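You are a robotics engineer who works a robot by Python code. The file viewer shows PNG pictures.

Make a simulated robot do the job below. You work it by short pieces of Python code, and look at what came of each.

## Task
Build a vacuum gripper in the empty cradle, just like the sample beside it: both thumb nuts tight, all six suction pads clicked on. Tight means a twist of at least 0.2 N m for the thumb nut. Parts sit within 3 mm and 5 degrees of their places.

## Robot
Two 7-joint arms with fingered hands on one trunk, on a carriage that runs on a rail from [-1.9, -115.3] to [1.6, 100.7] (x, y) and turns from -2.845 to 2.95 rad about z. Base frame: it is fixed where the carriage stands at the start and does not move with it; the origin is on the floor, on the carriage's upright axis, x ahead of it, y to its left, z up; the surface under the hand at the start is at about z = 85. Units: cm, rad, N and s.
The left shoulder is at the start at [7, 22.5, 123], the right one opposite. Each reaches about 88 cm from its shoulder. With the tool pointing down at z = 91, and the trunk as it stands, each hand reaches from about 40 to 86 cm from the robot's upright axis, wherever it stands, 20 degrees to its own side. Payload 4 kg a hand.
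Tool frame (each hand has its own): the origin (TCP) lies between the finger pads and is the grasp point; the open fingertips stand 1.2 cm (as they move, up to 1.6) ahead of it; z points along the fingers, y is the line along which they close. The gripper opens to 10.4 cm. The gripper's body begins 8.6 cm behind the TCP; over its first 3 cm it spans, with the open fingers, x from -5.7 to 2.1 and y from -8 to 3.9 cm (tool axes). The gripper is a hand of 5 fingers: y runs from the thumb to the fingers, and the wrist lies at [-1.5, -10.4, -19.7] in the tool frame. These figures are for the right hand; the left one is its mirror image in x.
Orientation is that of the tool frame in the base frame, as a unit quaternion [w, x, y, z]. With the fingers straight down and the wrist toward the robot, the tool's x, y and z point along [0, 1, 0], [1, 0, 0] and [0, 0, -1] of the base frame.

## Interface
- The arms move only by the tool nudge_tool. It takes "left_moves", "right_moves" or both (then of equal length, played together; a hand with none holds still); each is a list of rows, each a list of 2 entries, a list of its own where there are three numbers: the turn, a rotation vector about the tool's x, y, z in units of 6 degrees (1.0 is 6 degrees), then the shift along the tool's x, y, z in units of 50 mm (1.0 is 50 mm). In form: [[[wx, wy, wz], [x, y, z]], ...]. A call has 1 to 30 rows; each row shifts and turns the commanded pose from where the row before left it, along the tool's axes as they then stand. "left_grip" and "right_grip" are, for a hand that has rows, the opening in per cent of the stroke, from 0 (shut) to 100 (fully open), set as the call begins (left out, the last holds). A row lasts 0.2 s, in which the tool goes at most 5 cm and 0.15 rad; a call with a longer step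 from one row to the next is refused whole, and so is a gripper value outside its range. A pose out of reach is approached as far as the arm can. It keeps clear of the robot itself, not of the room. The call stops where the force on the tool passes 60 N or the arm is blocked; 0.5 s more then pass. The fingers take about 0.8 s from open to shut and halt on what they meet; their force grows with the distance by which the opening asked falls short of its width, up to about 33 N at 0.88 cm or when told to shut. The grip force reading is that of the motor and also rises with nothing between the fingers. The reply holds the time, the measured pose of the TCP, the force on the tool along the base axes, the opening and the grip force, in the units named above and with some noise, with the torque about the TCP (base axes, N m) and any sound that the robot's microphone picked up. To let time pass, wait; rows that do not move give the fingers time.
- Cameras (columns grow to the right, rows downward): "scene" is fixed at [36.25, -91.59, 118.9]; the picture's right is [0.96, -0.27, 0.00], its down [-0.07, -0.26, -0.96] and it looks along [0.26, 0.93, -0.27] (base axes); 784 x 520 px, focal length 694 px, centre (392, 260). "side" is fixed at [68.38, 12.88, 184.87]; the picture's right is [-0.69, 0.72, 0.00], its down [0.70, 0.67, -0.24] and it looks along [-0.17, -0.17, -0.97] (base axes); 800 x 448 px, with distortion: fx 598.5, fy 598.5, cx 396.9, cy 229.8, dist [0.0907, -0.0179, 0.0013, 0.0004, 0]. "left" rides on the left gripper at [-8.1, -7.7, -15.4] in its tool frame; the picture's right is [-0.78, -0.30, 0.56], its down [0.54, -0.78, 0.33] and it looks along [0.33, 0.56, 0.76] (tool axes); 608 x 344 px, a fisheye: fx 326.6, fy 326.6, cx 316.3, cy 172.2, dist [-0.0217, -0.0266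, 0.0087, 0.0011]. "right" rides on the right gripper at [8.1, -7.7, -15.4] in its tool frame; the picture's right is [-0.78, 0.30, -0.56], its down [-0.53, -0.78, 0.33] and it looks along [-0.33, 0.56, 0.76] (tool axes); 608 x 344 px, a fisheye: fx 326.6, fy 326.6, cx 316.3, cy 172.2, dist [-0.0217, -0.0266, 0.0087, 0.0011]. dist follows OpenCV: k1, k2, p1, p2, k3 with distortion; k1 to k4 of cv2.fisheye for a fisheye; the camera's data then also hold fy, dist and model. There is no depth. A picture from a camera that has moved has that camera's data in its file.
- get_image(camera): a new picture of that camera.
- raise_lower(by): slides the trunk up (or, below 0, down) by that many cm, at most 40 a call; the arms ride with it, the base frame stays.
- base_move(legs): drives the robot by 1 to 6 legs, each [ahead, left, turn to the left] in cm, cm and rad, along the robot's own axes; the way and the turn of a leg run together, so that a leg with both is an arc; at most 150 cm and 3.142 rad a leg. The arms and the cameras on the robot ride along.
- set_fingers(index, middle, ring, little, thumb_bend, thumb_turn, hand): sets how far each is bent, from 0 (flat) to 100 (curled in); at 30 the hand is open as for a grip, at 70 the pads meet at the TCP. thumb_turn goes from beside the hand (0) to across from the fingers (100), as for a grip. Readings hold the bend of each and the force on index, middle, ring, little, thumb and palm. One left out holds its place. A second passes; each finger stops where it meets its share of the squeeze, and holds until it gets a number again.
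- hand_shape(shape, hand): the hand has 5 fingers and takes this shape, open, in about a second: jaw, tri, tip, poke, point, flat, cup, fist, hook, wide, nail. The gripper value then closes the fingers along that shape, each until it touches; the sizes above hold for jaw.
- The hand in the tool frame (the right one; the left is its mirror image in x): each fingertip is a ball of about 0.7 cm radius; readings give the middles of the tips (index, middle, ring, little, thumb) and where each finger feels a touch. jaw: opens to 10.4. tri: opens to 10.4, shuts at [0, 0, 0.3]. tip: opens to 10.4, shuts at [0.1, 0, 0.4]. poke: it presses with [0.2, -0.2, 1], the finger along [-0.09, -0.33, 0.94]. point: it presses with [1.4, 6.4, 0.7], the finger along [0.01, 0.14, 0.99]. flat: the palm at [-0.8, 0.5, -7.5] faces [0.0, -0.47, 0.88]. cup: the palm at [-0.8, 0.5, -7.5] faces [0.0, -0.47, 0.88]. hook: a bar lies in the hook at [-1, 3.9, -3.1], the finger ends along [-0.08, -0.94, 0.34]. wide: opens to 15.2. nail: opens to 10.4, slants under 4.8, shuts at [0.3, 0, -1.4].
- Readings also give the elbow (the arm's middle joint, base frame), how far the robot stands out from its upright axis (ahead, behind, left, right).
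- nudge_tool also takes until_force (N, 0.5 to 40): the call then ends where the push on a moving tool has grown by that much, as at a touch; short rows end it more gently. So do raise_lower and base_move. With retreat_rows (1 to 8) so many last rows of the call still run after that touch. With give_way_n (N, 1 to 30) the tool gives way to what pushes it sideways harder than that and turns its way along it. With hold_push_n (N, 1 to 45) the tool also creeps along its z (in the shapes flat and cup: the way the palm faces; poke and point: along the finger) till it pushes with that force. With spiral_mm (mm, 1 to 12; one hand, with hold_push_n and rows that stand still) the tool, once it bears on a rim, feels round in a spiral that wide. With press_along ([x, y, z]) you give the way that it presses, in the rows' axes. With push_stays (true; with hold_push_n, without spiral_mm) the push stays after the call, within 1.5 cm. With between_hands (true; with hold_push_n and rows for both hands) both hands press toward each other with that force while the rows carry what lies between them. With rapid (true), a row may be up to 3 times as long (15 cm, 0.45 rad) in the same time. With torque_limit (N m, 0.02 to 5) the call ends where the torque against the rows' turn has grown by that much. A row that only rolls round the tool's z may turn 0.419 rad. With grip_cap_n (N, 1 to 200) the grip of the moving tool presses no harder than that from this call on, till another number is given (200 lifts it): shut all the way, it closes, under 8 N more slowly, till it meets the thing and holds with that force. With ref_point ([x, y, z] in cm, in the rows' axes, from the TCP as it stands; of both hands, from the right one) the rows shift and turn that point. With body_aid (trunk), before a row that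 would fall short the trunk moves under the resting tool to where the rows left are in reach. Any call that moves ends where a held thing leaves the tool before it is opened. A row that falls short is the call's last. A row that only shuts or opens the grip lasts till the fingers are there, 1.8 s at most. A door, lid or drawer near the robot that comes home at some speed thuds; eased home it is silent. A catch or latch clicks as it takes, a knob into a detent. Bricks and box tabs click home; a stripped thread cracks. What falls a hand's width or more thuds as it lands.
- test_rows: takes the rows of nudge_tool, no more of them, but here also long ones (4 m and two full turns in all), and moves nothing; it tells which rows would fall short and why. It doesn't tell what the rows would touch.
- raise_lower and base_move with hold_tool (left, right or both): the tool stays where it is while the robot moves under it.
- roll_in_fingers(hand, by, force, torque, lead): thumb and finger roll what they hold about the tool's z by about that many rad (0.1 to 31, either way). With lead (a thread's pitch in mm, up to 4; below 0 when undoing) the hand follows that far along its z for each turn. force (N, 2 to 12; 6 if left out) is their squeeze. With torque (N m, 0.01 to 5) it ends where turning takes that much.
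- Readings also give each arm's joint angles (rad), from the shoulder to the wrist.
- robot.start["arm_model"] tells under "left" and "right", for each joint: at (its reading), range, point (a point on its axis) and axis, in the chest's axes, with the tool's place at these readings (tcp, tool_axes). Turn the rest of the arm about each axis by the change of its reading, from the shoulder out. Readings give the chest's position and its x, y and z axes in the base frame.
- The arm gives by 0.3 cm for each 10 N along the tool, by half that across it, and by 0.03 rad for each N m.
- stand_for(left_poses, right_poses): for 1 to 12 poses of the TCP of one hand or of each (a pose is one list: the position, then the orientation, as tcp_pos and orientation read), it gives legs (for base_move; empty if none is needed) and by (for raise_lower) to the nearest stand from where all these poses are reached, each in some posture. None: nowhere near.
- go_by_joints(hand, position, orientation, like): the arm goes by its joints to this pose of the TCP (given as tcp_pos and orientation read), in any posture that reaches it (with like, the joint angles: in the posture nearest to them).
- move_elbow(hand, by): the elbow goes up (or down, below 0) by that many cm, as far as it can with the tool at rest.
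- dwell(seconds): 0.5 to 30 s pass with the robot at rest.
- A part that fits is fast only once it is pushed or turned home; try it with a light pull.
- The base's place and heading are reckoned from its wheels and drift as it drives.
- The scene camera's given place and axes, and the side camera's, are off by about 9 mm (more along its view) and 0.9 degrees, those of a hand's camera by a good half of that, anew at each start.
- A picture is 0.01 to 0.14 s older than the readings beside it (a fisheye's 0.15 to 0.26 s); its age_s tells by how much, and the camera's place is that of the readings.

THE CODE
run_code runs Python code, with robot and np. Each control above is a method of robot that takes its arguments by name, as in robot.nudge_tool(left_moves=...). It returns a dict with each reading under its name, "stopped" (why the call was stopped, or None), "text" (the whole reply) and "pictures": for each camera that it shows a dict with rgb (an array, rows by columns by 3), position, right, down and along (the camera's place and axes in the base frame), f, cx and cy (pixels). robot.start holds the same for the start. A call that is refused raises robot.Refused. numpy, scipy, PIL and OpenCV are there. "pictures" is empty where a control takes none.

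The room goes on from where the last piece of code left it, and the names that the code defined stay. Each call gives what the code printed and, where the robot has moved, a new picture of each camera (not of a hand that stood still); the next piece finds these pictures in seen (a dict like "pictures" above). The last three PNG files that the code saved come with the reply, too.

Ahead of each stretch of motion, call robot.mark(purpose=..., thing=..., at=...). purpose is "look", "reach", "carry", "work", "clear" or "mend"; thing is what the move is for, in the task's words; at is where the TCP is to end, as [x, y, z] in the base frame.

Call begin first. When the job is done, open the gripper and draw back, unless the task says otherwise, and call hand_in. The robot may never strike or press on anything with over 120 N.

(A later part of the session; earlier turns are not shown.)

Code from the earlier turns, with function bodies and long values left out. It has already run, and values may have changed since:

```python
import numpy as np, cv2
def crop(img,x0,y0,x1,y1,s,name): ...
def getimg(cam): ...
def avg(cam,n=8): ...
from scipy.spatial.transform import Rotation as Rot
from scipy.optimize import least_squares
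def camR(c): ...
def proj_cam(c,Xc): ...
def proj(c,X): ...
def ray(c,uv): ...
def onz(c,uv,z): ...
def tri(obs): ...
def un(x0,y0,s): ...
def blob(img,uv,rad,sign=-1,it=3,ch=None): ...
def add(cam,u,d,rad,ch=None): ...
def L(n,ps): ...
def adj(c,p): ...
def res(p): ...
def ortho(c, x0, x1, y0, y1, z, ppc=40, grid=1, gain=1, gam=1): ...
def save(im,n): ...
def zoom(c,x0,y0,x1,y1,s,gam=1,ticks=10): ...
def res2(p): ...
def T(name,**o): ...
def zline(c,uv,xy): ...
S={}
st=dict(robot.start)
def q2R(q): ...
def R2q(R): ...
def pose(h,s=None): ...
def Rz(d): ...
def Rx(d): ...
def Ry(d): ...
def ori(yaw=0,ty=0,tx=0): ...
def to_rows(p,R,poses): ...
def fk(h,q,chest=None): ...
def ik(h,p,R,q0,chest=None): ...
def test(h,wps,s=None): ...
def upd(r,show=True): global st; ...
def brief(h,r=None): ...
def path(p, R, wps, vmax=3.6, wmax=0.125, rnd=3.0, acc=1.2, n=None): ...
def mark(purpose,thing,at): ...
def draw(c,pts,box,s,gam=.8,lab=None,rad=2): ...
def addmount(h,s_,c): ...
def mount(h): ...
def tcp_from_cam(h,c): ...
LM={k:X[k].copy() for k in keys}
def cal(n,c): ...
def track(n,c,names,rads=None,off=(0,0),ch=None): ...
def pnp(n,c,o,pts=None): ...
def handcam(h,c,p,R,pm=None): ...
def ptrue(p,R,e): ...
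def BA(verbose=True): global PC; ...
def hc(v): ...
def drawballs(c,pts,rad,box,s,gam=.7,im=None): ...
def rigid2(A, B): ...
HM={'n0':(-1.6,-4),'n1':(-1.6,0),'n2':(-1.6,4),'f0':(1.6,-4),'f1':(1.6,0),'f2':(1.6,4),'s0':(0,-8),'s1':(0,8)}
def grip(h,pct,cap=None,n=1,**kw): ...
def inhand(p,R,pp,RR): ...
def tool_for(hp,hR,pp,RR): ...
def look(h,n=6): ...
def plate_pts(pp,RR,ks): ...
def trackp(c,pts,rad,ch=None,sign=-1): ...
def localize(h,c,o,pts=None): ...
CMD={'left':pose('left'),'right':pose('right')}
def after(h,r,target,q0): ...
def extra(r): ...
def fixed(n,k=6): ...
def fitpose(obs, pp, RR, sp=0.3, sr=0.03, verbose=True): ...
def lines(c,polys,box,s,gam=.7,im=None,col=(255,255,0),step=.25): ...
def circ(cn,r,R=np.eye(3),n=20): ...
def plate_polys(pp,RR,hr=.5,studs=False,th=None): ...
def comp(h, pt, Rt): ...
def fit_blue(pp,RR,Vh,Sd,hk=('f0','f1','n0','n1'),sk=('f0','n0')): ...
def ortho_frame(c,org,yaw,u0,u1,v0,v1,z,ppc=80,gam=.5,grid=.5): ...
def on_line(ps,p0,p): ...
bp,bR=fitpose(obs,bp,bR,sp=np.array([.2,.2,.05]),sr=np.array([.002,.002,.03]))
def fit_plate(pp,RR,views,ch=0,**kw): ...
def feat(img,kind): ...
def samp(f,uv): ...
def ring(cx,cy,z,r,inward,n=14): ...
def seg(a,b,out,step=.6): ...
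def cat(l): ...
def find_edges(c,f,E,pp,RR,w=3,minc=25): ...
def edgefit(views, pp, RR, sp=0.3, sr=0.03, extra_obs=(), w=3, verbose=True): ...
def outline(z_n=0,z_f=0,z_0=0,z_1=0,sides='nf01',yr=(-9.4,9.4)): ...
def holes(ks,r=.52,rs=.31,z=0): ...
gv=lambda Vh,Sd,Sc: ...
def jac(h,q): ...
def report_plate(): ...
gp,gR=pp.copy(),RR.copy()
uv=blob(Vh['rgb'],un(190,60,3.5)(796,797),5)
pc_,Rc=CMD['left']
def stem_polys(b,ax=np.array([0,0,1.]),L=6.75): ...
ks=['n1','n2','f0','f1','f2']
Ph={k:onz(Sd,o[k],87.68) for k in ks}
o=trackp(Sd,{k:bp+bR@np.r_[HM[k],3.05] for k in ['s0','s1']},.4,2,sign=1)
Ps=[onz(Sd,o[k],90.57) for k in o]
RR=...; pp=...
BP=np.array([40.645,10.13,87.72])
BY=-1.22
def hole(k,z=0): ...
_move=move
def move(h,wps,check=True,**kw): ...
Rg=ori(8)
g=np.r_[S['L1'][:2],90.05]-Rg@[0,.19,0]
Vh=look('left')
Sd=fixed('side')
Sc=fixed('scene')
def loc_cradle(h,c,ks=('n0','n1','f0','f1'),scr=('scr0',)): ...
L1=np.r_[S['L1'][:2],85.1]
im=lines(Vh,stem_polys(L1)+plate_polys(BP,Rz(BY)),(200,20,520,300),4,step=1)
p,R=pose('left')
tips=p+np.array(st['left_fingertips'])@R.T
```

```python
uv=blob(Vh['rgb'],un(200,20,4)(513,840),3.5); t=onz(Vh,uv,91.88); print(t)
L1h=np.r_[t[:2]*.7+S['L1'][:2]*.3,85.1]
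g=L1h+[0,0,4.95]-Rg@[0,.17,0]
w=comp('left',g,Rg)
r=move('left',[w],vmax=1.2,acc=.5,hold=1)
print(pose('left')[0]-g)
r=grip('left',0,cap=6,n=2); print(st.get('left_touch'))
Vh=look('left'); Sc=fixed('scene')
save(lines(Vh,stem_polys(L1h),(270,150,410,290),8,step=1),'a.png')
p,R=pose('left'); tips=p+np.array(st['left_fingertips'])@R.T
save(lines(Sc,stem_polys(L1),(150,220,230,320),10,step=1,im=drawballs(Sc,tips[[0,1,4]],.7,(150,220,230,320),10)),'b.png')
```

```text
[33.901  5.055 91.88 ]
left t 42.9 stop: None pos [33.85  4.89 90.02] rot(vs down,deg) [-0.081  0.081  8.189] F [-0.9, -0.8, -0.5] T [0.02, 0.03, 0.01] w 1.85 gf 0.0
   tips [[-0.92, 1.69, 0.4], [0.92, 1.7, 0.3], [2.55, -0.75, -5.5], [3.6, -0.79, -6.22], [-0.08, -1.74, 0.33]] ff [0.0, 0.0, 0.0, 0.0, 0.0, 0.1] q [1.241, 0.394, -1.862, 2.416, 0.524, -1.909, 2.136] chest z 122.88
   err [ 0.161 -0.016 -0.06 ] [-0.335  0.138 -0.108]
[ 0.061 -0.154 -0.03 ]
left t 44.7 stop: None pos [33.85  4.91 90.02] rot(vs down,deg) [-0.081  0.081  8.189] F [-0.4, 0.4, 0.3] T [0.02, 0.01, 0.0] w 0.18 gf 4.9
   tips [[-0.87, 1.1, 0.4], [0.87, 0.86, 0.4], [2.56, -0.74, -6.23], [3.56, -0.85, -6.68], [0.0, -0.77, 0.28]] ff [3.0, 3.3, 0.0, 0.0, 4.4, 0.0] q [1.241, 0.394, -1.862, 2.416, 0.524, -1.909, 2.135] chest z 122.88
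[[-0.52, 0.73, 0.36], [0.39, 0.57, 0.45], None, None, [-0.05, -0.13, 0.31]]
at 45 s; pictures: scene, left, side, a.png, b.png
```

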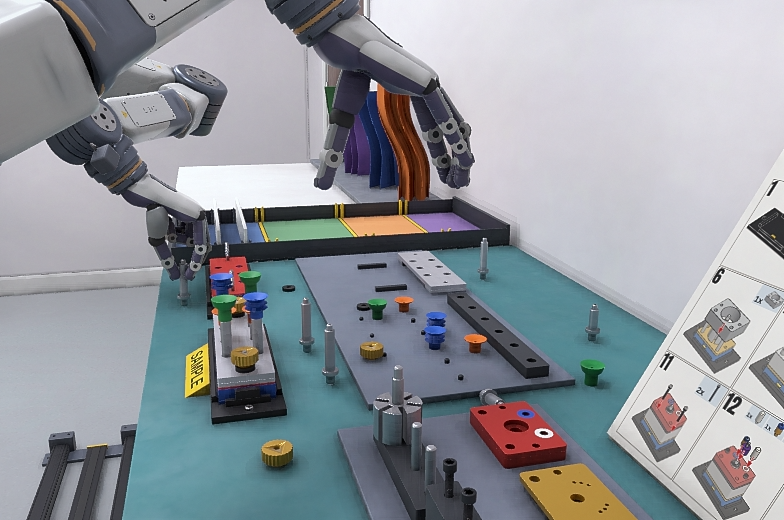

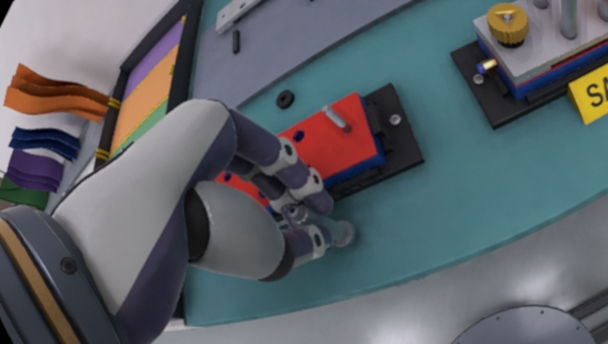

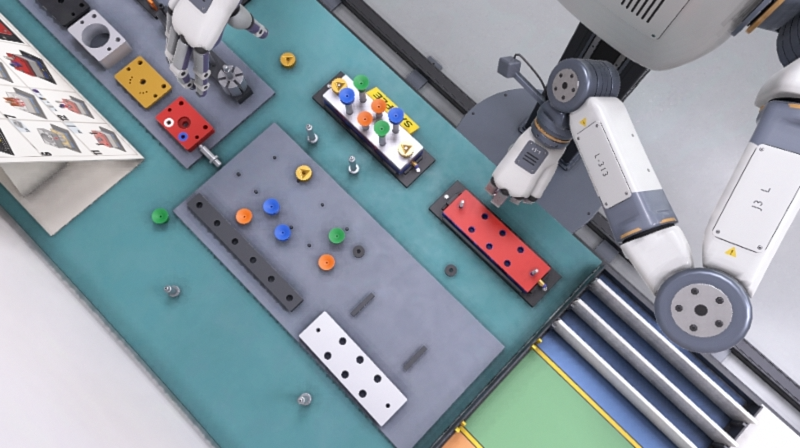

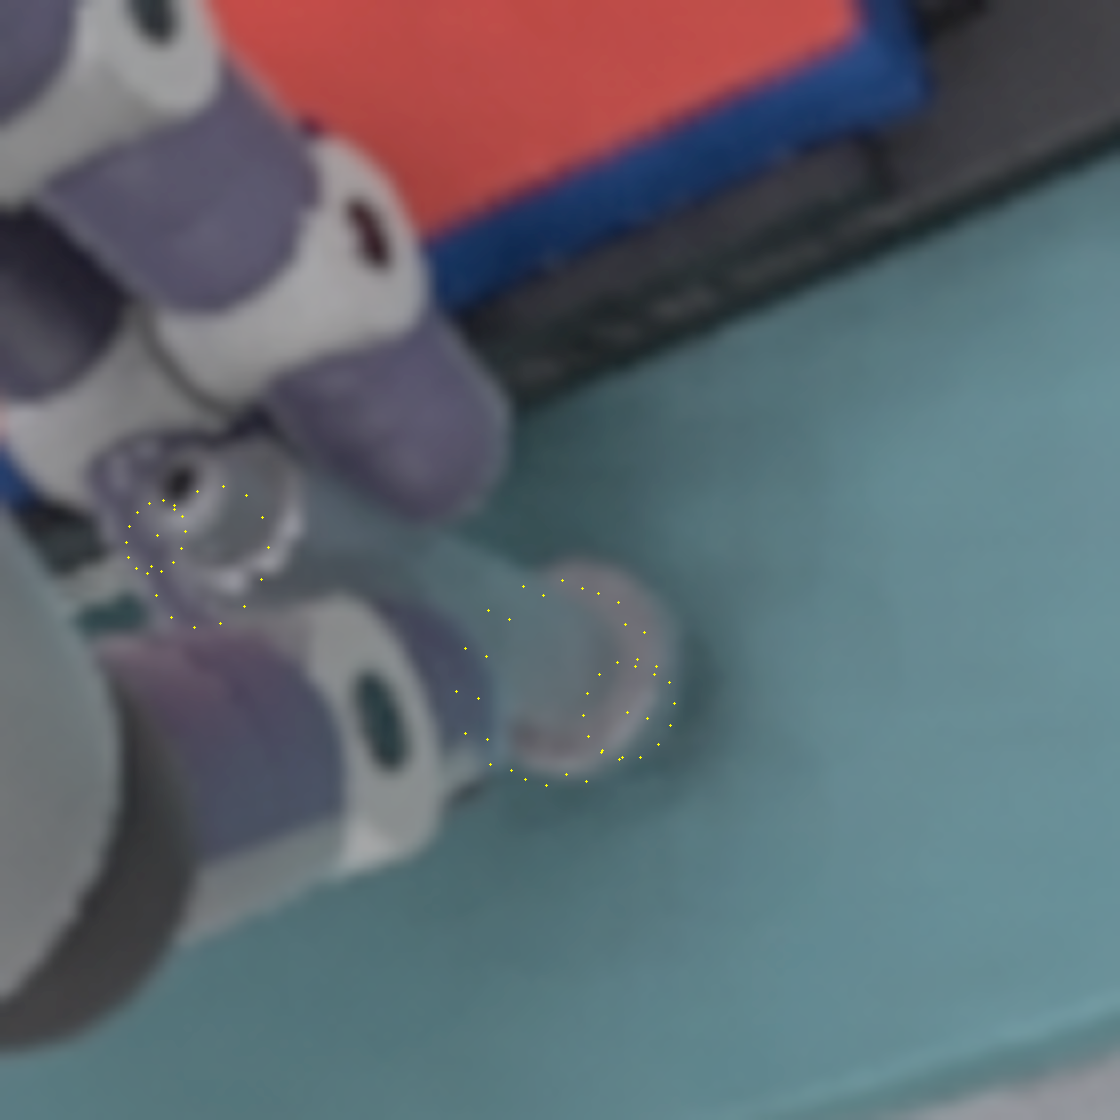

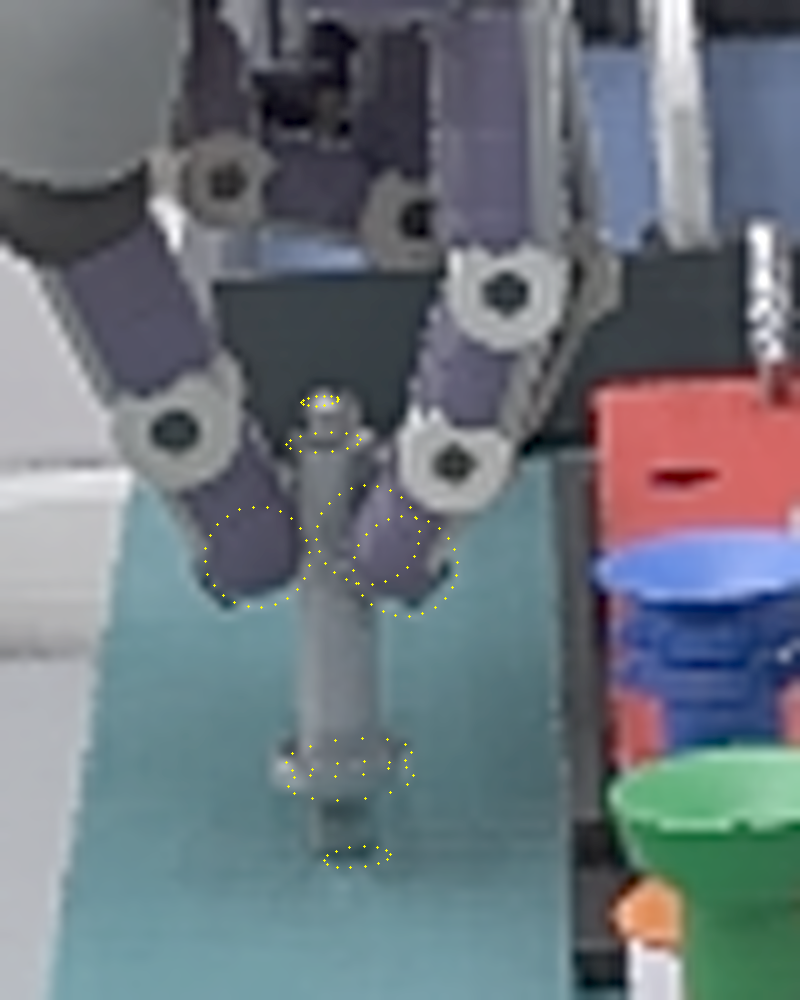

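```python
def fit_axis(obs,b,ax,sb_=(.3,.3,.05),sa_=.1):
    # obs: (cam, height along the stem, uv, sigma)
    b=np.array(b,float); ax=np.array(ax,float)/np.linalg.norm(ax); u1=np.cross(ax,[1,0,0.]); u1/=np.linalg.norm(u1); u2=np.cross(ax,u1)
    def mk(x): a=ax+x[3]*u1+x[4]*u2; return b+x[:3],a/np.linalg.norm(a)
    def f(x):
        b2,a=mk(x); return np.r_[np.concatenate([(proj(c,b2+a*z)[0]-uv)/s for c,z,uv,s in obs]),x[:3]/np.array(sb_),x[3:]/sa_]
    s=least_squares(f,np.zeros(5),loss='soft_l1',f_scale=1.5); b2,a=mk(s.x)
    print('stem bottom',b2,'lean x,y (deg)',np.degrees(a[:2]/a[2]),'res',np.round(s.fun[:-5],1)); return b2,a
zh=un(270,150,8); zs_=un(150,220,10)
b,ax=fit_axis([(Vh,6.75,zh(180,485),.4),(Vh,1.45,zh(570,665),.7),(Sc,6.75,zs_(333,400),.5),(Sc,1.33,zs_(336,770),.5)],L1h,[0,0,1])
def stem_in_hand(h,b,ax): p,R=pose(h); return R.T@(b-p),R.T@ax
def upright(R,sa_t):
    # least turn of R that stands the held axis upright
    a=R@sa_t; v=np.cross(a,[0,0,1.]); n=np.linalg.norm(v); return Rot.from_rotvec(v/(n+1e-12)*np.arctan2(n,a[2])).as_matrix()@R
sbt,sat=stem_in_hand('left',b,ax); print(sbt,sat)
Rt=upright(ori(0),sat); tgt=hole('f2')-Rt@sbt
mark('carry','long stem',tgt-[0,0,1.15])
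pc_,Rc=CMD['left']
r=move('left',[(pc_+[.3,.1,4.0],Rc),(tgt+[-1.5,-1.5,2.0],Rt),(tgt+[0,0,1.7],Rt),(tgt+[0,0,.55],Rt)],hold=2,vmax=2.5,acc=.6,rnd=1.2)
Vh=look('left'); Sd=fixed('side'); Sc=fixed('scene'); p,R=pose('left'); b,ax=p+R@sbt,R@sat
save(lines(Vh,stem_polys(b,ax)+plate_polys(BP,Rz(BY)),(270,120,480,290),6,step=1),'a.png')
save(lines(Sc,stem_polys(b,ax),(200,195,280,285),11,step=1),'b.png')
```

```text
stem bottom [33.903  4.835 85.134] lean x,y (deg) [ 2.733 -0.426] res [-0.1 -0.2 -0.1  0.5 -0.6  0.8  1.   0.6]
[-0.075  0.05   4.886] [-0.015  0.045 -0.999]
left t 47.4 stop: None pos [42.28 14.18 93.08] rot(vs down,deg) [-1.053 -2.512  0.   ] F [-0.5, 0.5, -1.3] T [0.0, 0.03, 0.0] w 0.16 gf 3.9
   tips [[-0.95, 0.99, 0.39], [0.87, 0.86, 0.4], [2.46, -0.6, -6.33], [3.72, -0.78, -6.92], [0.0, -0.77, 0.28]] ff [3.2, 2.7, 0.0, 0.0, 4.1, 0.1] q [1.515, 0.86, -1.955, 2.426, 0.515, -1.398, 1.775] chest z 122.81
   err [ 0.218 -0.065 -0.067] [-0.168  0.044 -0.004]
   > left_mean force: [-0.21, 0.23, -0.67]
   > right_mean force: [-0.06, 0.31, -0.3]
at 47 s; pictures: scene, left, side, a.png, b.png
```

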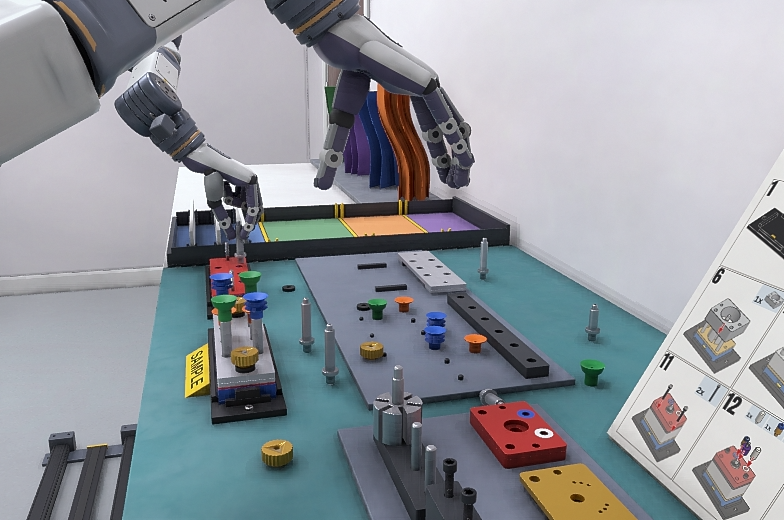

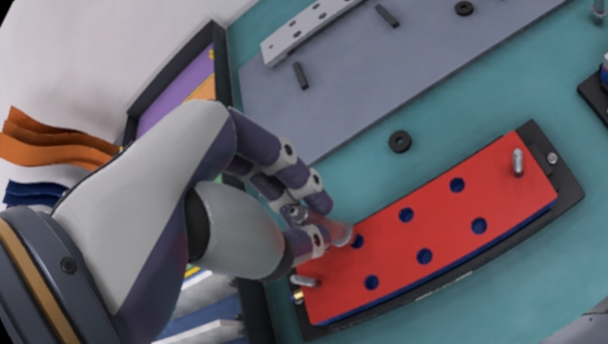

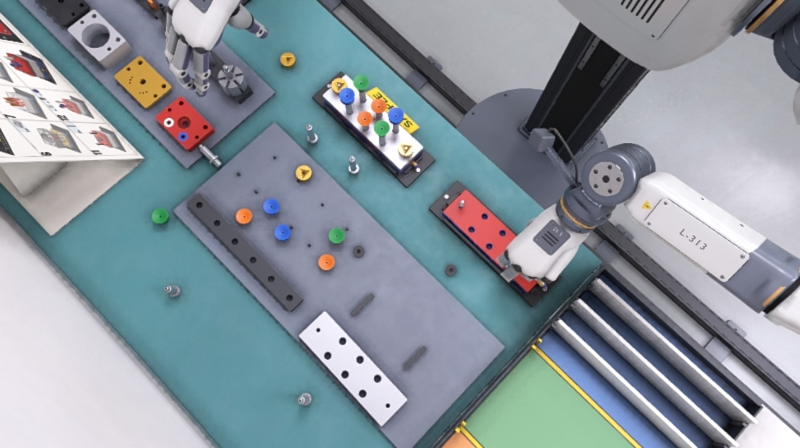

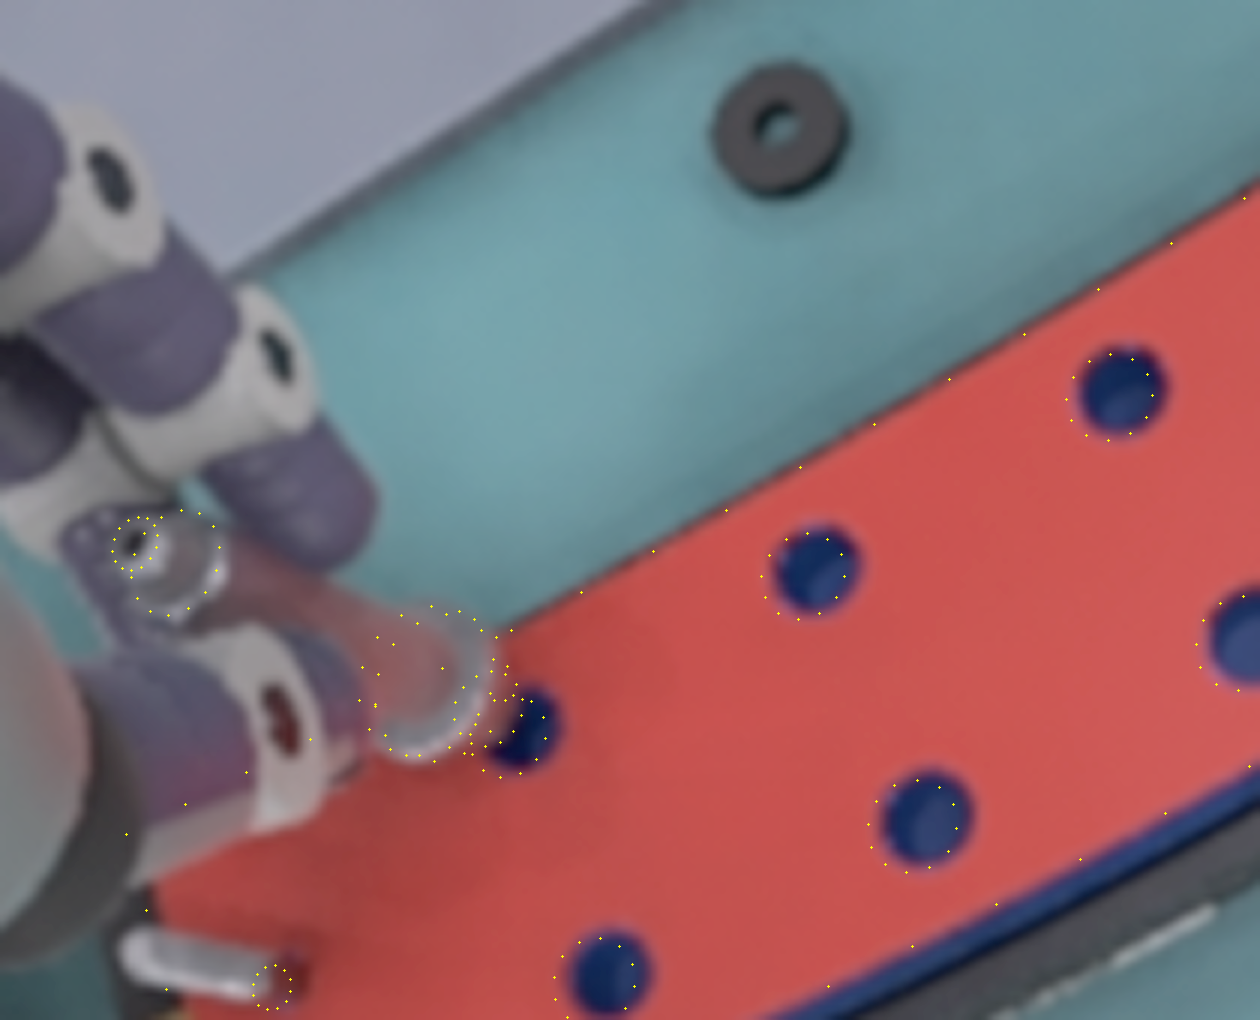

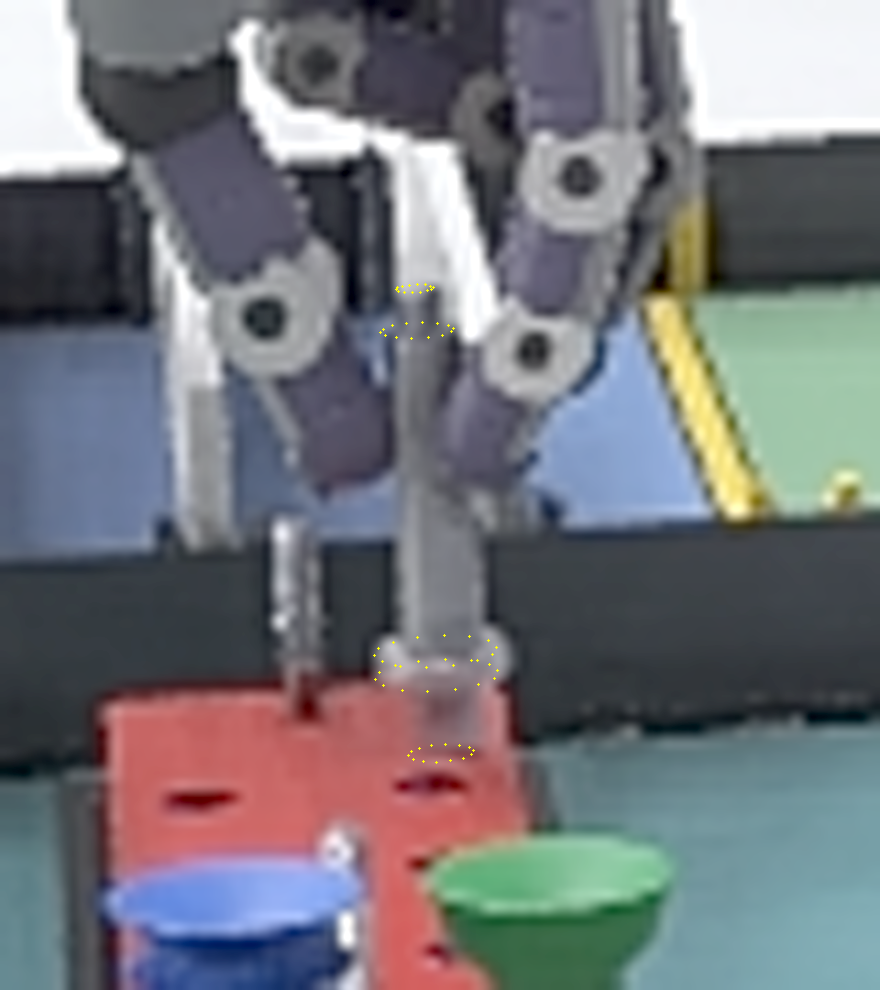

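```python
def localize(h,c,o,pts=None,sp=.15,sr=.003):
    pts=pts or LM; ks=list(o); Xs=np.array([pts[k] for k in ks]); uv=np.array([o[k] for k in ks]); T0=pose(h)
    f=lambda e:np.r_[((proj(handcam(h,c,*ptrue(*T0,e)),Xs)-uv)/.25).ravel(),e/np.array([sp]*3+[sr]*3)]
    s=least_squares(f,np.zeros(6),loss='soft_l1'); print('loc e',s.x[:3],np.degrees(s.x[3:]),'res',np.round(np.abs(s.fun[:-6]).reshape(-1,2).max(1)*.25,1)); return s.x
e,Vt=loc_cradle('left',Vh,ks=('n0','n1','n2','f0','f1'))
raw=getimg('left'); pt,Rt_=tcp_from_cam('left',raw); p,R=pose('left'); print('from reported camera pose',pt-p,np.degrees(Rot.from_matrix(Rt_@R.T).as_rotvec()))
pf,Rf,_=fk('left',st['left_joint angles']); print('from joints',pf-p,np.degrees(Rot.from_matrix(Rf@R.T).as_rotvec()))
pT,RT=ptrue(p,R,e); print('stem bottom - hole',pT+RT@sbt-hole('f2'),np.degrees(RT@sat))
zh=un(270,120,6); zs_=un(200,195,11)
b,ax=fit_axis([(Vt,6.75,zh(135,543),.4),(Vt,1.45,zh(424,682),.7),(Sc,1.33,zs_(444,661),.4),(Sc,5.6,zs_(428,370),.6)],pT+RT@sbt,RT@sat)
print(b-hole('f2'))
```

```text
loc e [-0.02   0.171  0.036] [-0.001 -0.027  0.102] res [0.2 0.1 0.2 0.1 0.1 0.3]
from reported camera pose [-0.02  -0.036  0.051] [ 0.084 -0.043 -0.076]
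from joints [-0.077  0.085 -0.018] [ 0.108 -0.003  0.006]
stem bottom - hole [0.196 0.092 0.519] [ 0.016  0.169 57.296]
stem bottom [42.619 14.256 88.172] lean x,y (deg) [-0.343 -0.126] res [-0.1 -0.2 -0.2 -0.9 -1.1 -0.2 -1.1 -0.5]
[0.289 0.161 0.452]
at 47 s; pictures: none, as the robot has not moved
```

```python
o=trackp(Sc,{k:hole(k) for k in ['n2','f2']},.6,0)
for k in o: print(k,o[k]-proj(Sc,hole(k))[0])
save(lines(Sc,stem_polys(b,ax)+plate_polys(BP,Rz(BY)),(215,235,255,275),24,step=1,gam=.8),'b.png')
save(lines(Vt,stem_polys(b,ax)+plate_polys(BP,Rz(BY)),(280,190,380,260),12,step=1,gam=.7),'a.png')
```

```text
n2 [ 0.226 -0.059]
f2 [ 1.494 -2.33 ]
at 47 s; pictures: b.png, a.png
```

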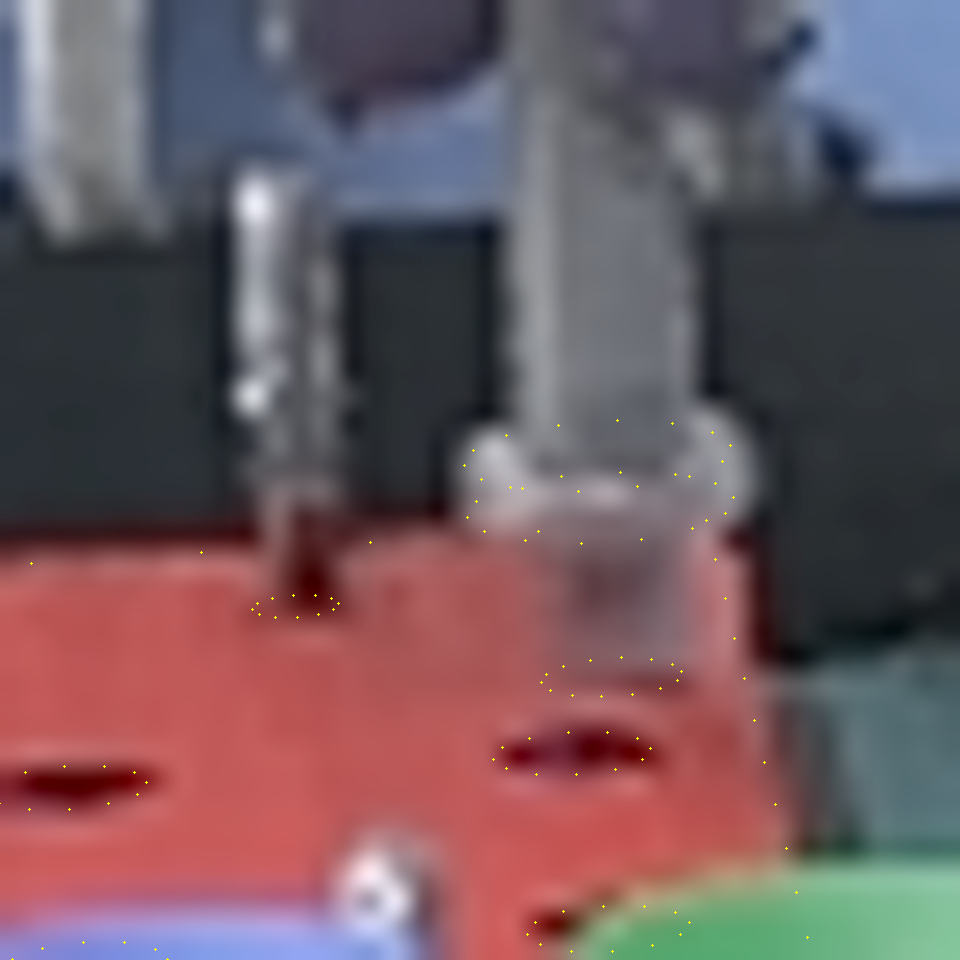

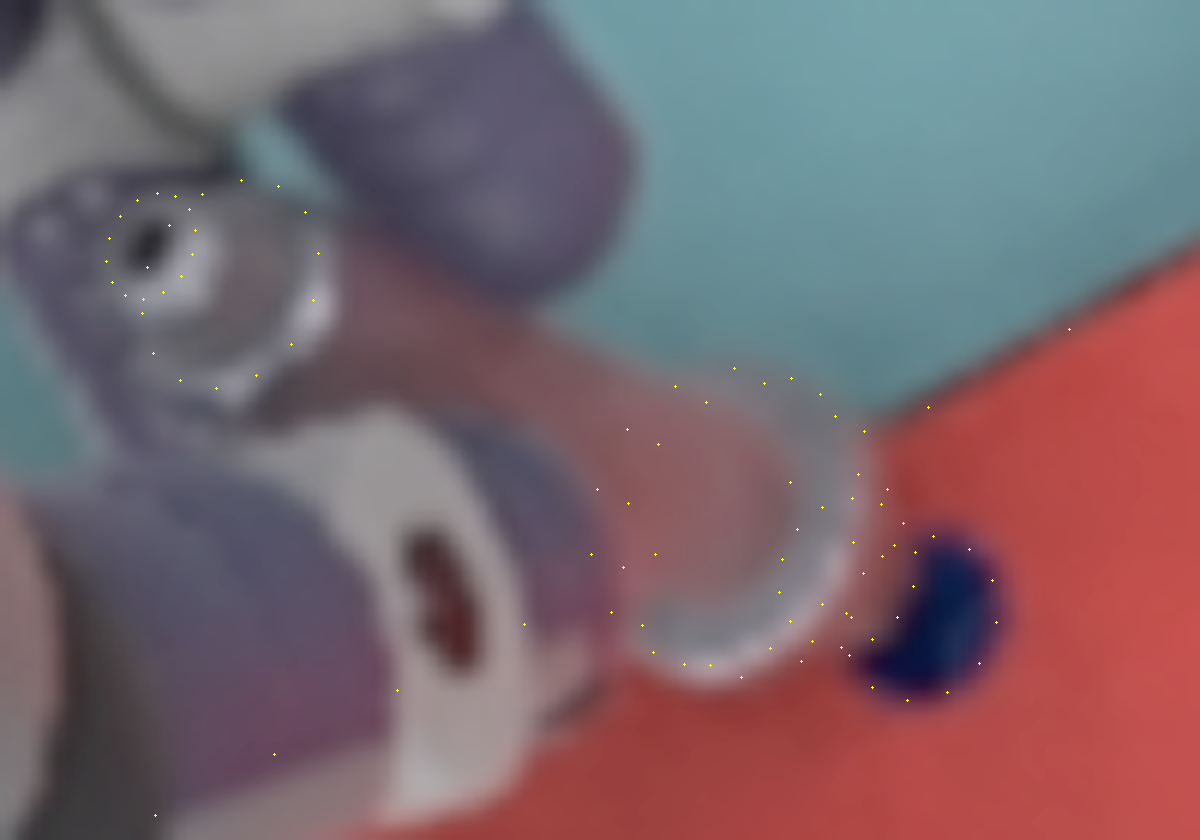

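```python
# foot and axis in the frame of the TCP reading, valid near this posture
sbt,sat=stem_in_hand('left',b-[.025,.02,0],ax)
def foot(h,k): p,R=pose(h); d=p+R@sbt-hole(k); print('foot - hole',d,'lean',np.degrees((R@sat)[:2])); return d
d=foot('left','f2'); pc_,Rc=CMD['left']
r=move('left',[(pc_-[d[0]*.8,d[1]*.8,d[2]-.1],Rc)],vmax=.15,acc=.1,hold=1)
d=foot('left','f2')
```

```text
foot - hole [0.264 0.141 0.452] lean [-0.343 -0.126]
left t 48.8 stop: None pos [41.98 14.15 92.68] rot(vs down,deg) [-1.053 -2.512  0.   ] F [-0.9, 0.0, 0.0] T [-0.03, -0.01, 0.0] w 0.16 gf 3.9
   tips [[-0.95, 0.99, 0.39], [0.87, 0.86, 0.4], [2.54, -0.49, -6.33], [3.72, -0.78, -6.92], [0.0, -0.77, 0.28]] ff [3.2, 2.7, 0.1, 0.0, 4.1, 0.1] q [1.503, 0.853, -1.958, 2.429, 0.501, -1.407, 1.784] chest z 122.81
   err [ 0.129  0.017 -0.115] [-0.168  0.044 -0.004]
foot - hole [-0.036  0.111  0.052] lean [-0.343 -0.126]
at 49 s; pictures: scene, left, side
```

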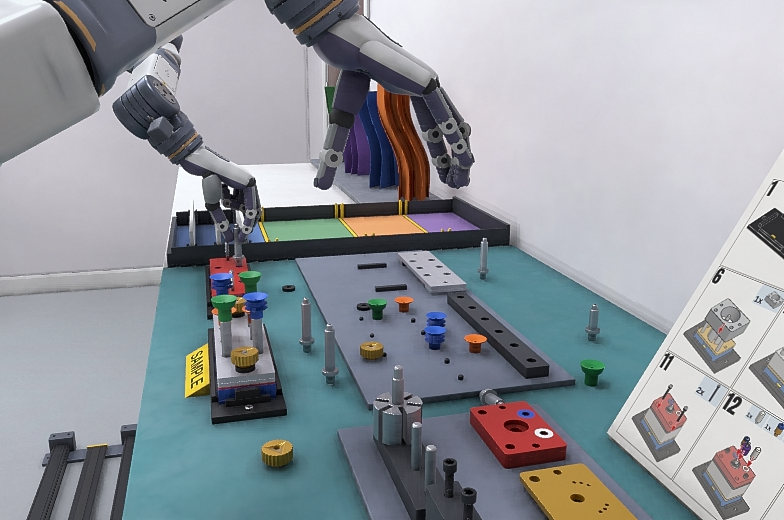

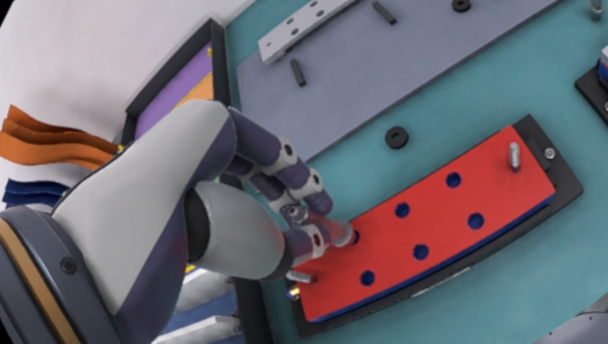

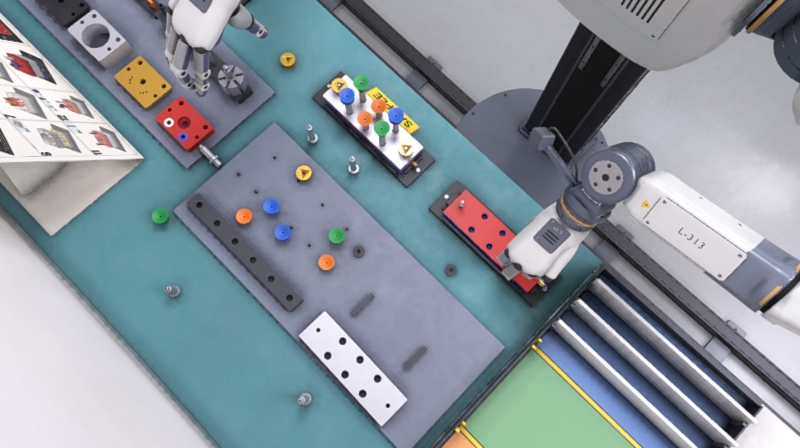

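```python
pc_,Rc=CMD['left']
r=move('left',[(pc_+[.02,-.11,-.04],Rc),(pc_+[.02,-.11,-1.4],Rc)],vmax=.22,acc=.1,rnd=.05,until_force=3,hold=1)
d=foot('left','f2')
Vh=look('left'); Sc=fixed('scene'); p,R=pose('left')
save(lines(Sc,stem_polys(hole('f2',-1.15)),(200,205,280,285),11,step=1),'b.png')
save(zoom(Vh,280,180,380,270,10,.7),'a.png')
```

```text
left t 51.0 stop: None pos [42.06 14.15 91.37] rot(vs down,deg) [-1.053 -2.512  0.   ] F [-0.9, 0.0, 0.7] T [0.0, 0.01, 0.0] w 0.17 gf 4.3
   tips [[-0.95, 0.99, 0.39], [0.87, 0.86, 0.4], [2.54, -0.49, -6.33], [3.72, -0.78, -6.92], [0.0, -0.77, 0.28]] ff [3.5, 2.7, 0.0, 0.1, 4.2, 0.0] q [1.468, 0.845, -1.97, 2.41, 0.459, -1.398, 1.794] chest z 122.81
   err [ 0.189  0.127 -0.025] [-0.168  0.044 -0.004]
foot - hole [ 0.044  0.111 -1.258] lean [-0.343 -0.126]
at 51 s; pictures: scene, left, side, b.png, a.png
```

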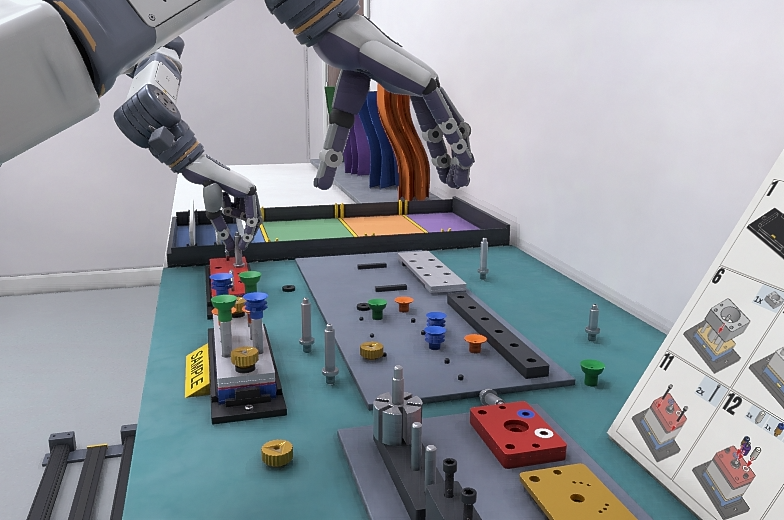

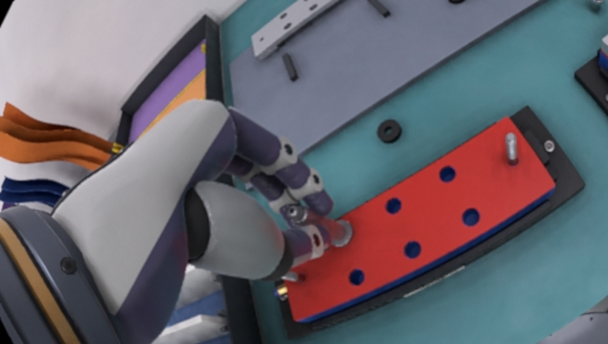

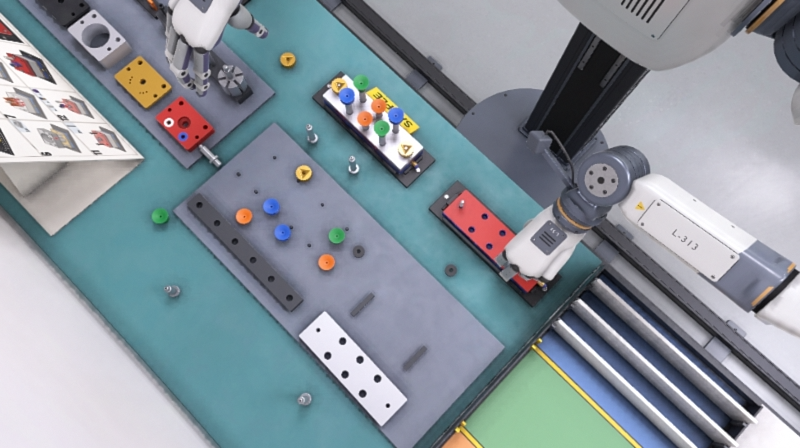

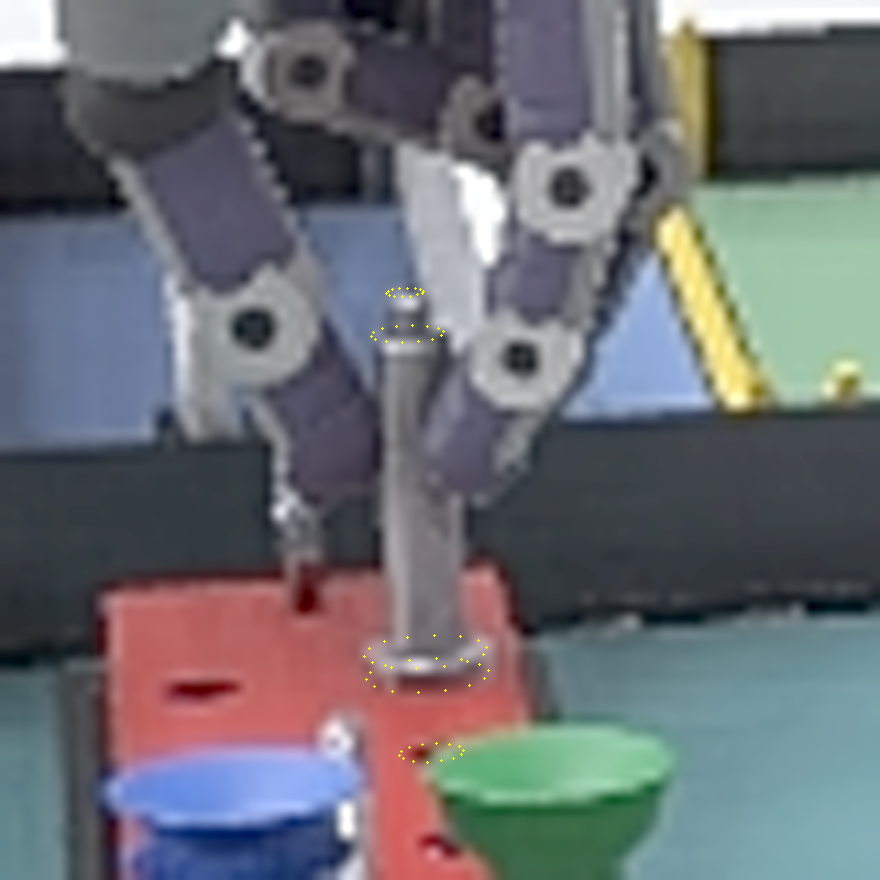

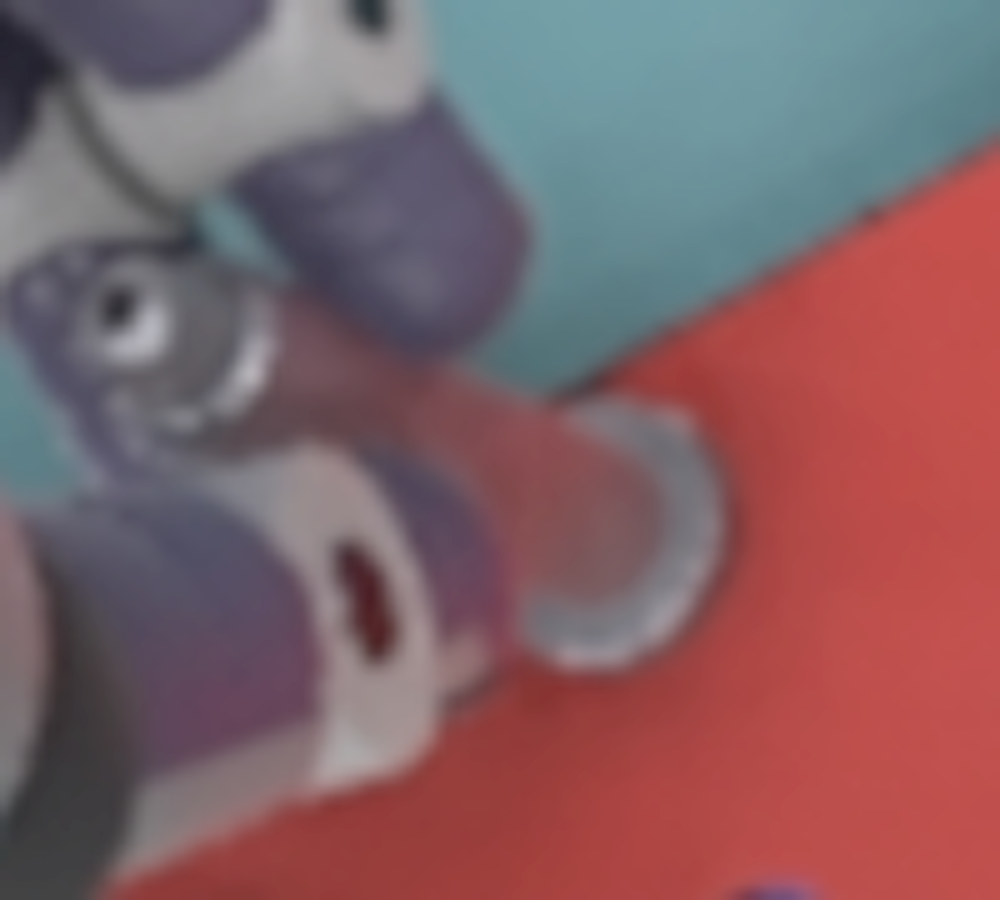

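```python
mark('clear','long stem',pose('left')[0]+[0,0,4.5])
r=grip('left',20,n=1)
Rg=ori(-5); g=np.r_[S['L4'][:2],90.05]-Rg@[0,.27,0]
pc_,Rc=CMD['left']
mark('reach','long stem',g)
r=move('left',[(pc_+[0,0,5.5],Rc),(g+[-2,0,6],Rg),(g+[0,0,5],Rg),(g+[0,0,3.4],Rg)],hold=2,vmax=4.2,rnd=2.5)
Vh=look('left'); Sd=fixed('side'); Sc=fixed('scene')
L4=np.r_[S['L4'][:2],85.1]
save(lines(Vh,stem_polys(L4),(280,180,400,280),8,step=1),'a.png')
p,R=pose('left'); tips=p+np.array(st['left_fingertips'])@R.T
save(lines(Sc,stem_polys(L4),(445,190,525,290),10,step=1,im=drawballs(Sc,tips[[0,1,4]],.7,(445,190,525,290),10)),'b.png')
```

```text
left t 52.4 stop: None pos [41.91 14.01 91.31] rot(vs down,deg) [-1.053 -2.512  0.   ] F [-0.5, 0.2, 0.3] T [0.02, -0.02, 0.02] w 2.08 gf 0.1
   tips [[-0.91, 1.67, 0.43], [0.91, 1.83, 0.42], [2.49, -0.79, -5.74], [3.56, -0.84, -6.21], [0.02, -1.86, 0.21]] ff [0.0, 0.1, 0.0, 0.0, 0.0, 0.0] q [1.464, 0.841, -1.97, 2.409, 0.456, -1.4, 1.796] chest z 122.81
left t 55.9 stop: None pos [79.83  5.54 93.29] rot(vs down,deg) [-0.405  0.243 -4.944] F [0.5, 0.2, 0.4] T [0.01, -0.02, -0.02] w 2.07 gf 0.0
   tips [[-0.91, 1.67, 0.43], [0.91, 1.83, 0.42], [2.46, -0.71, -5.55], [3.56, -0.84, -6.21], [0.02, -1.86, 0.21]] ff [0.0, 0.0, 0.0, 0.0, 0.0, 0.0] q [1.429, 0.003, -1.648, 0.468, 1.272, -0.826, 0.525] chest z 123.04
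   err [ 0.036 -0.047 -0.16 ] [-0.394  0.261  0.056]
   > left_mean force: [-0.34, -0.08, -0.06]
   > right_mean force: [-0.03, -0.31, 0.12]
at 56 s; pictures: scene, left, side, a.png, b.png
```

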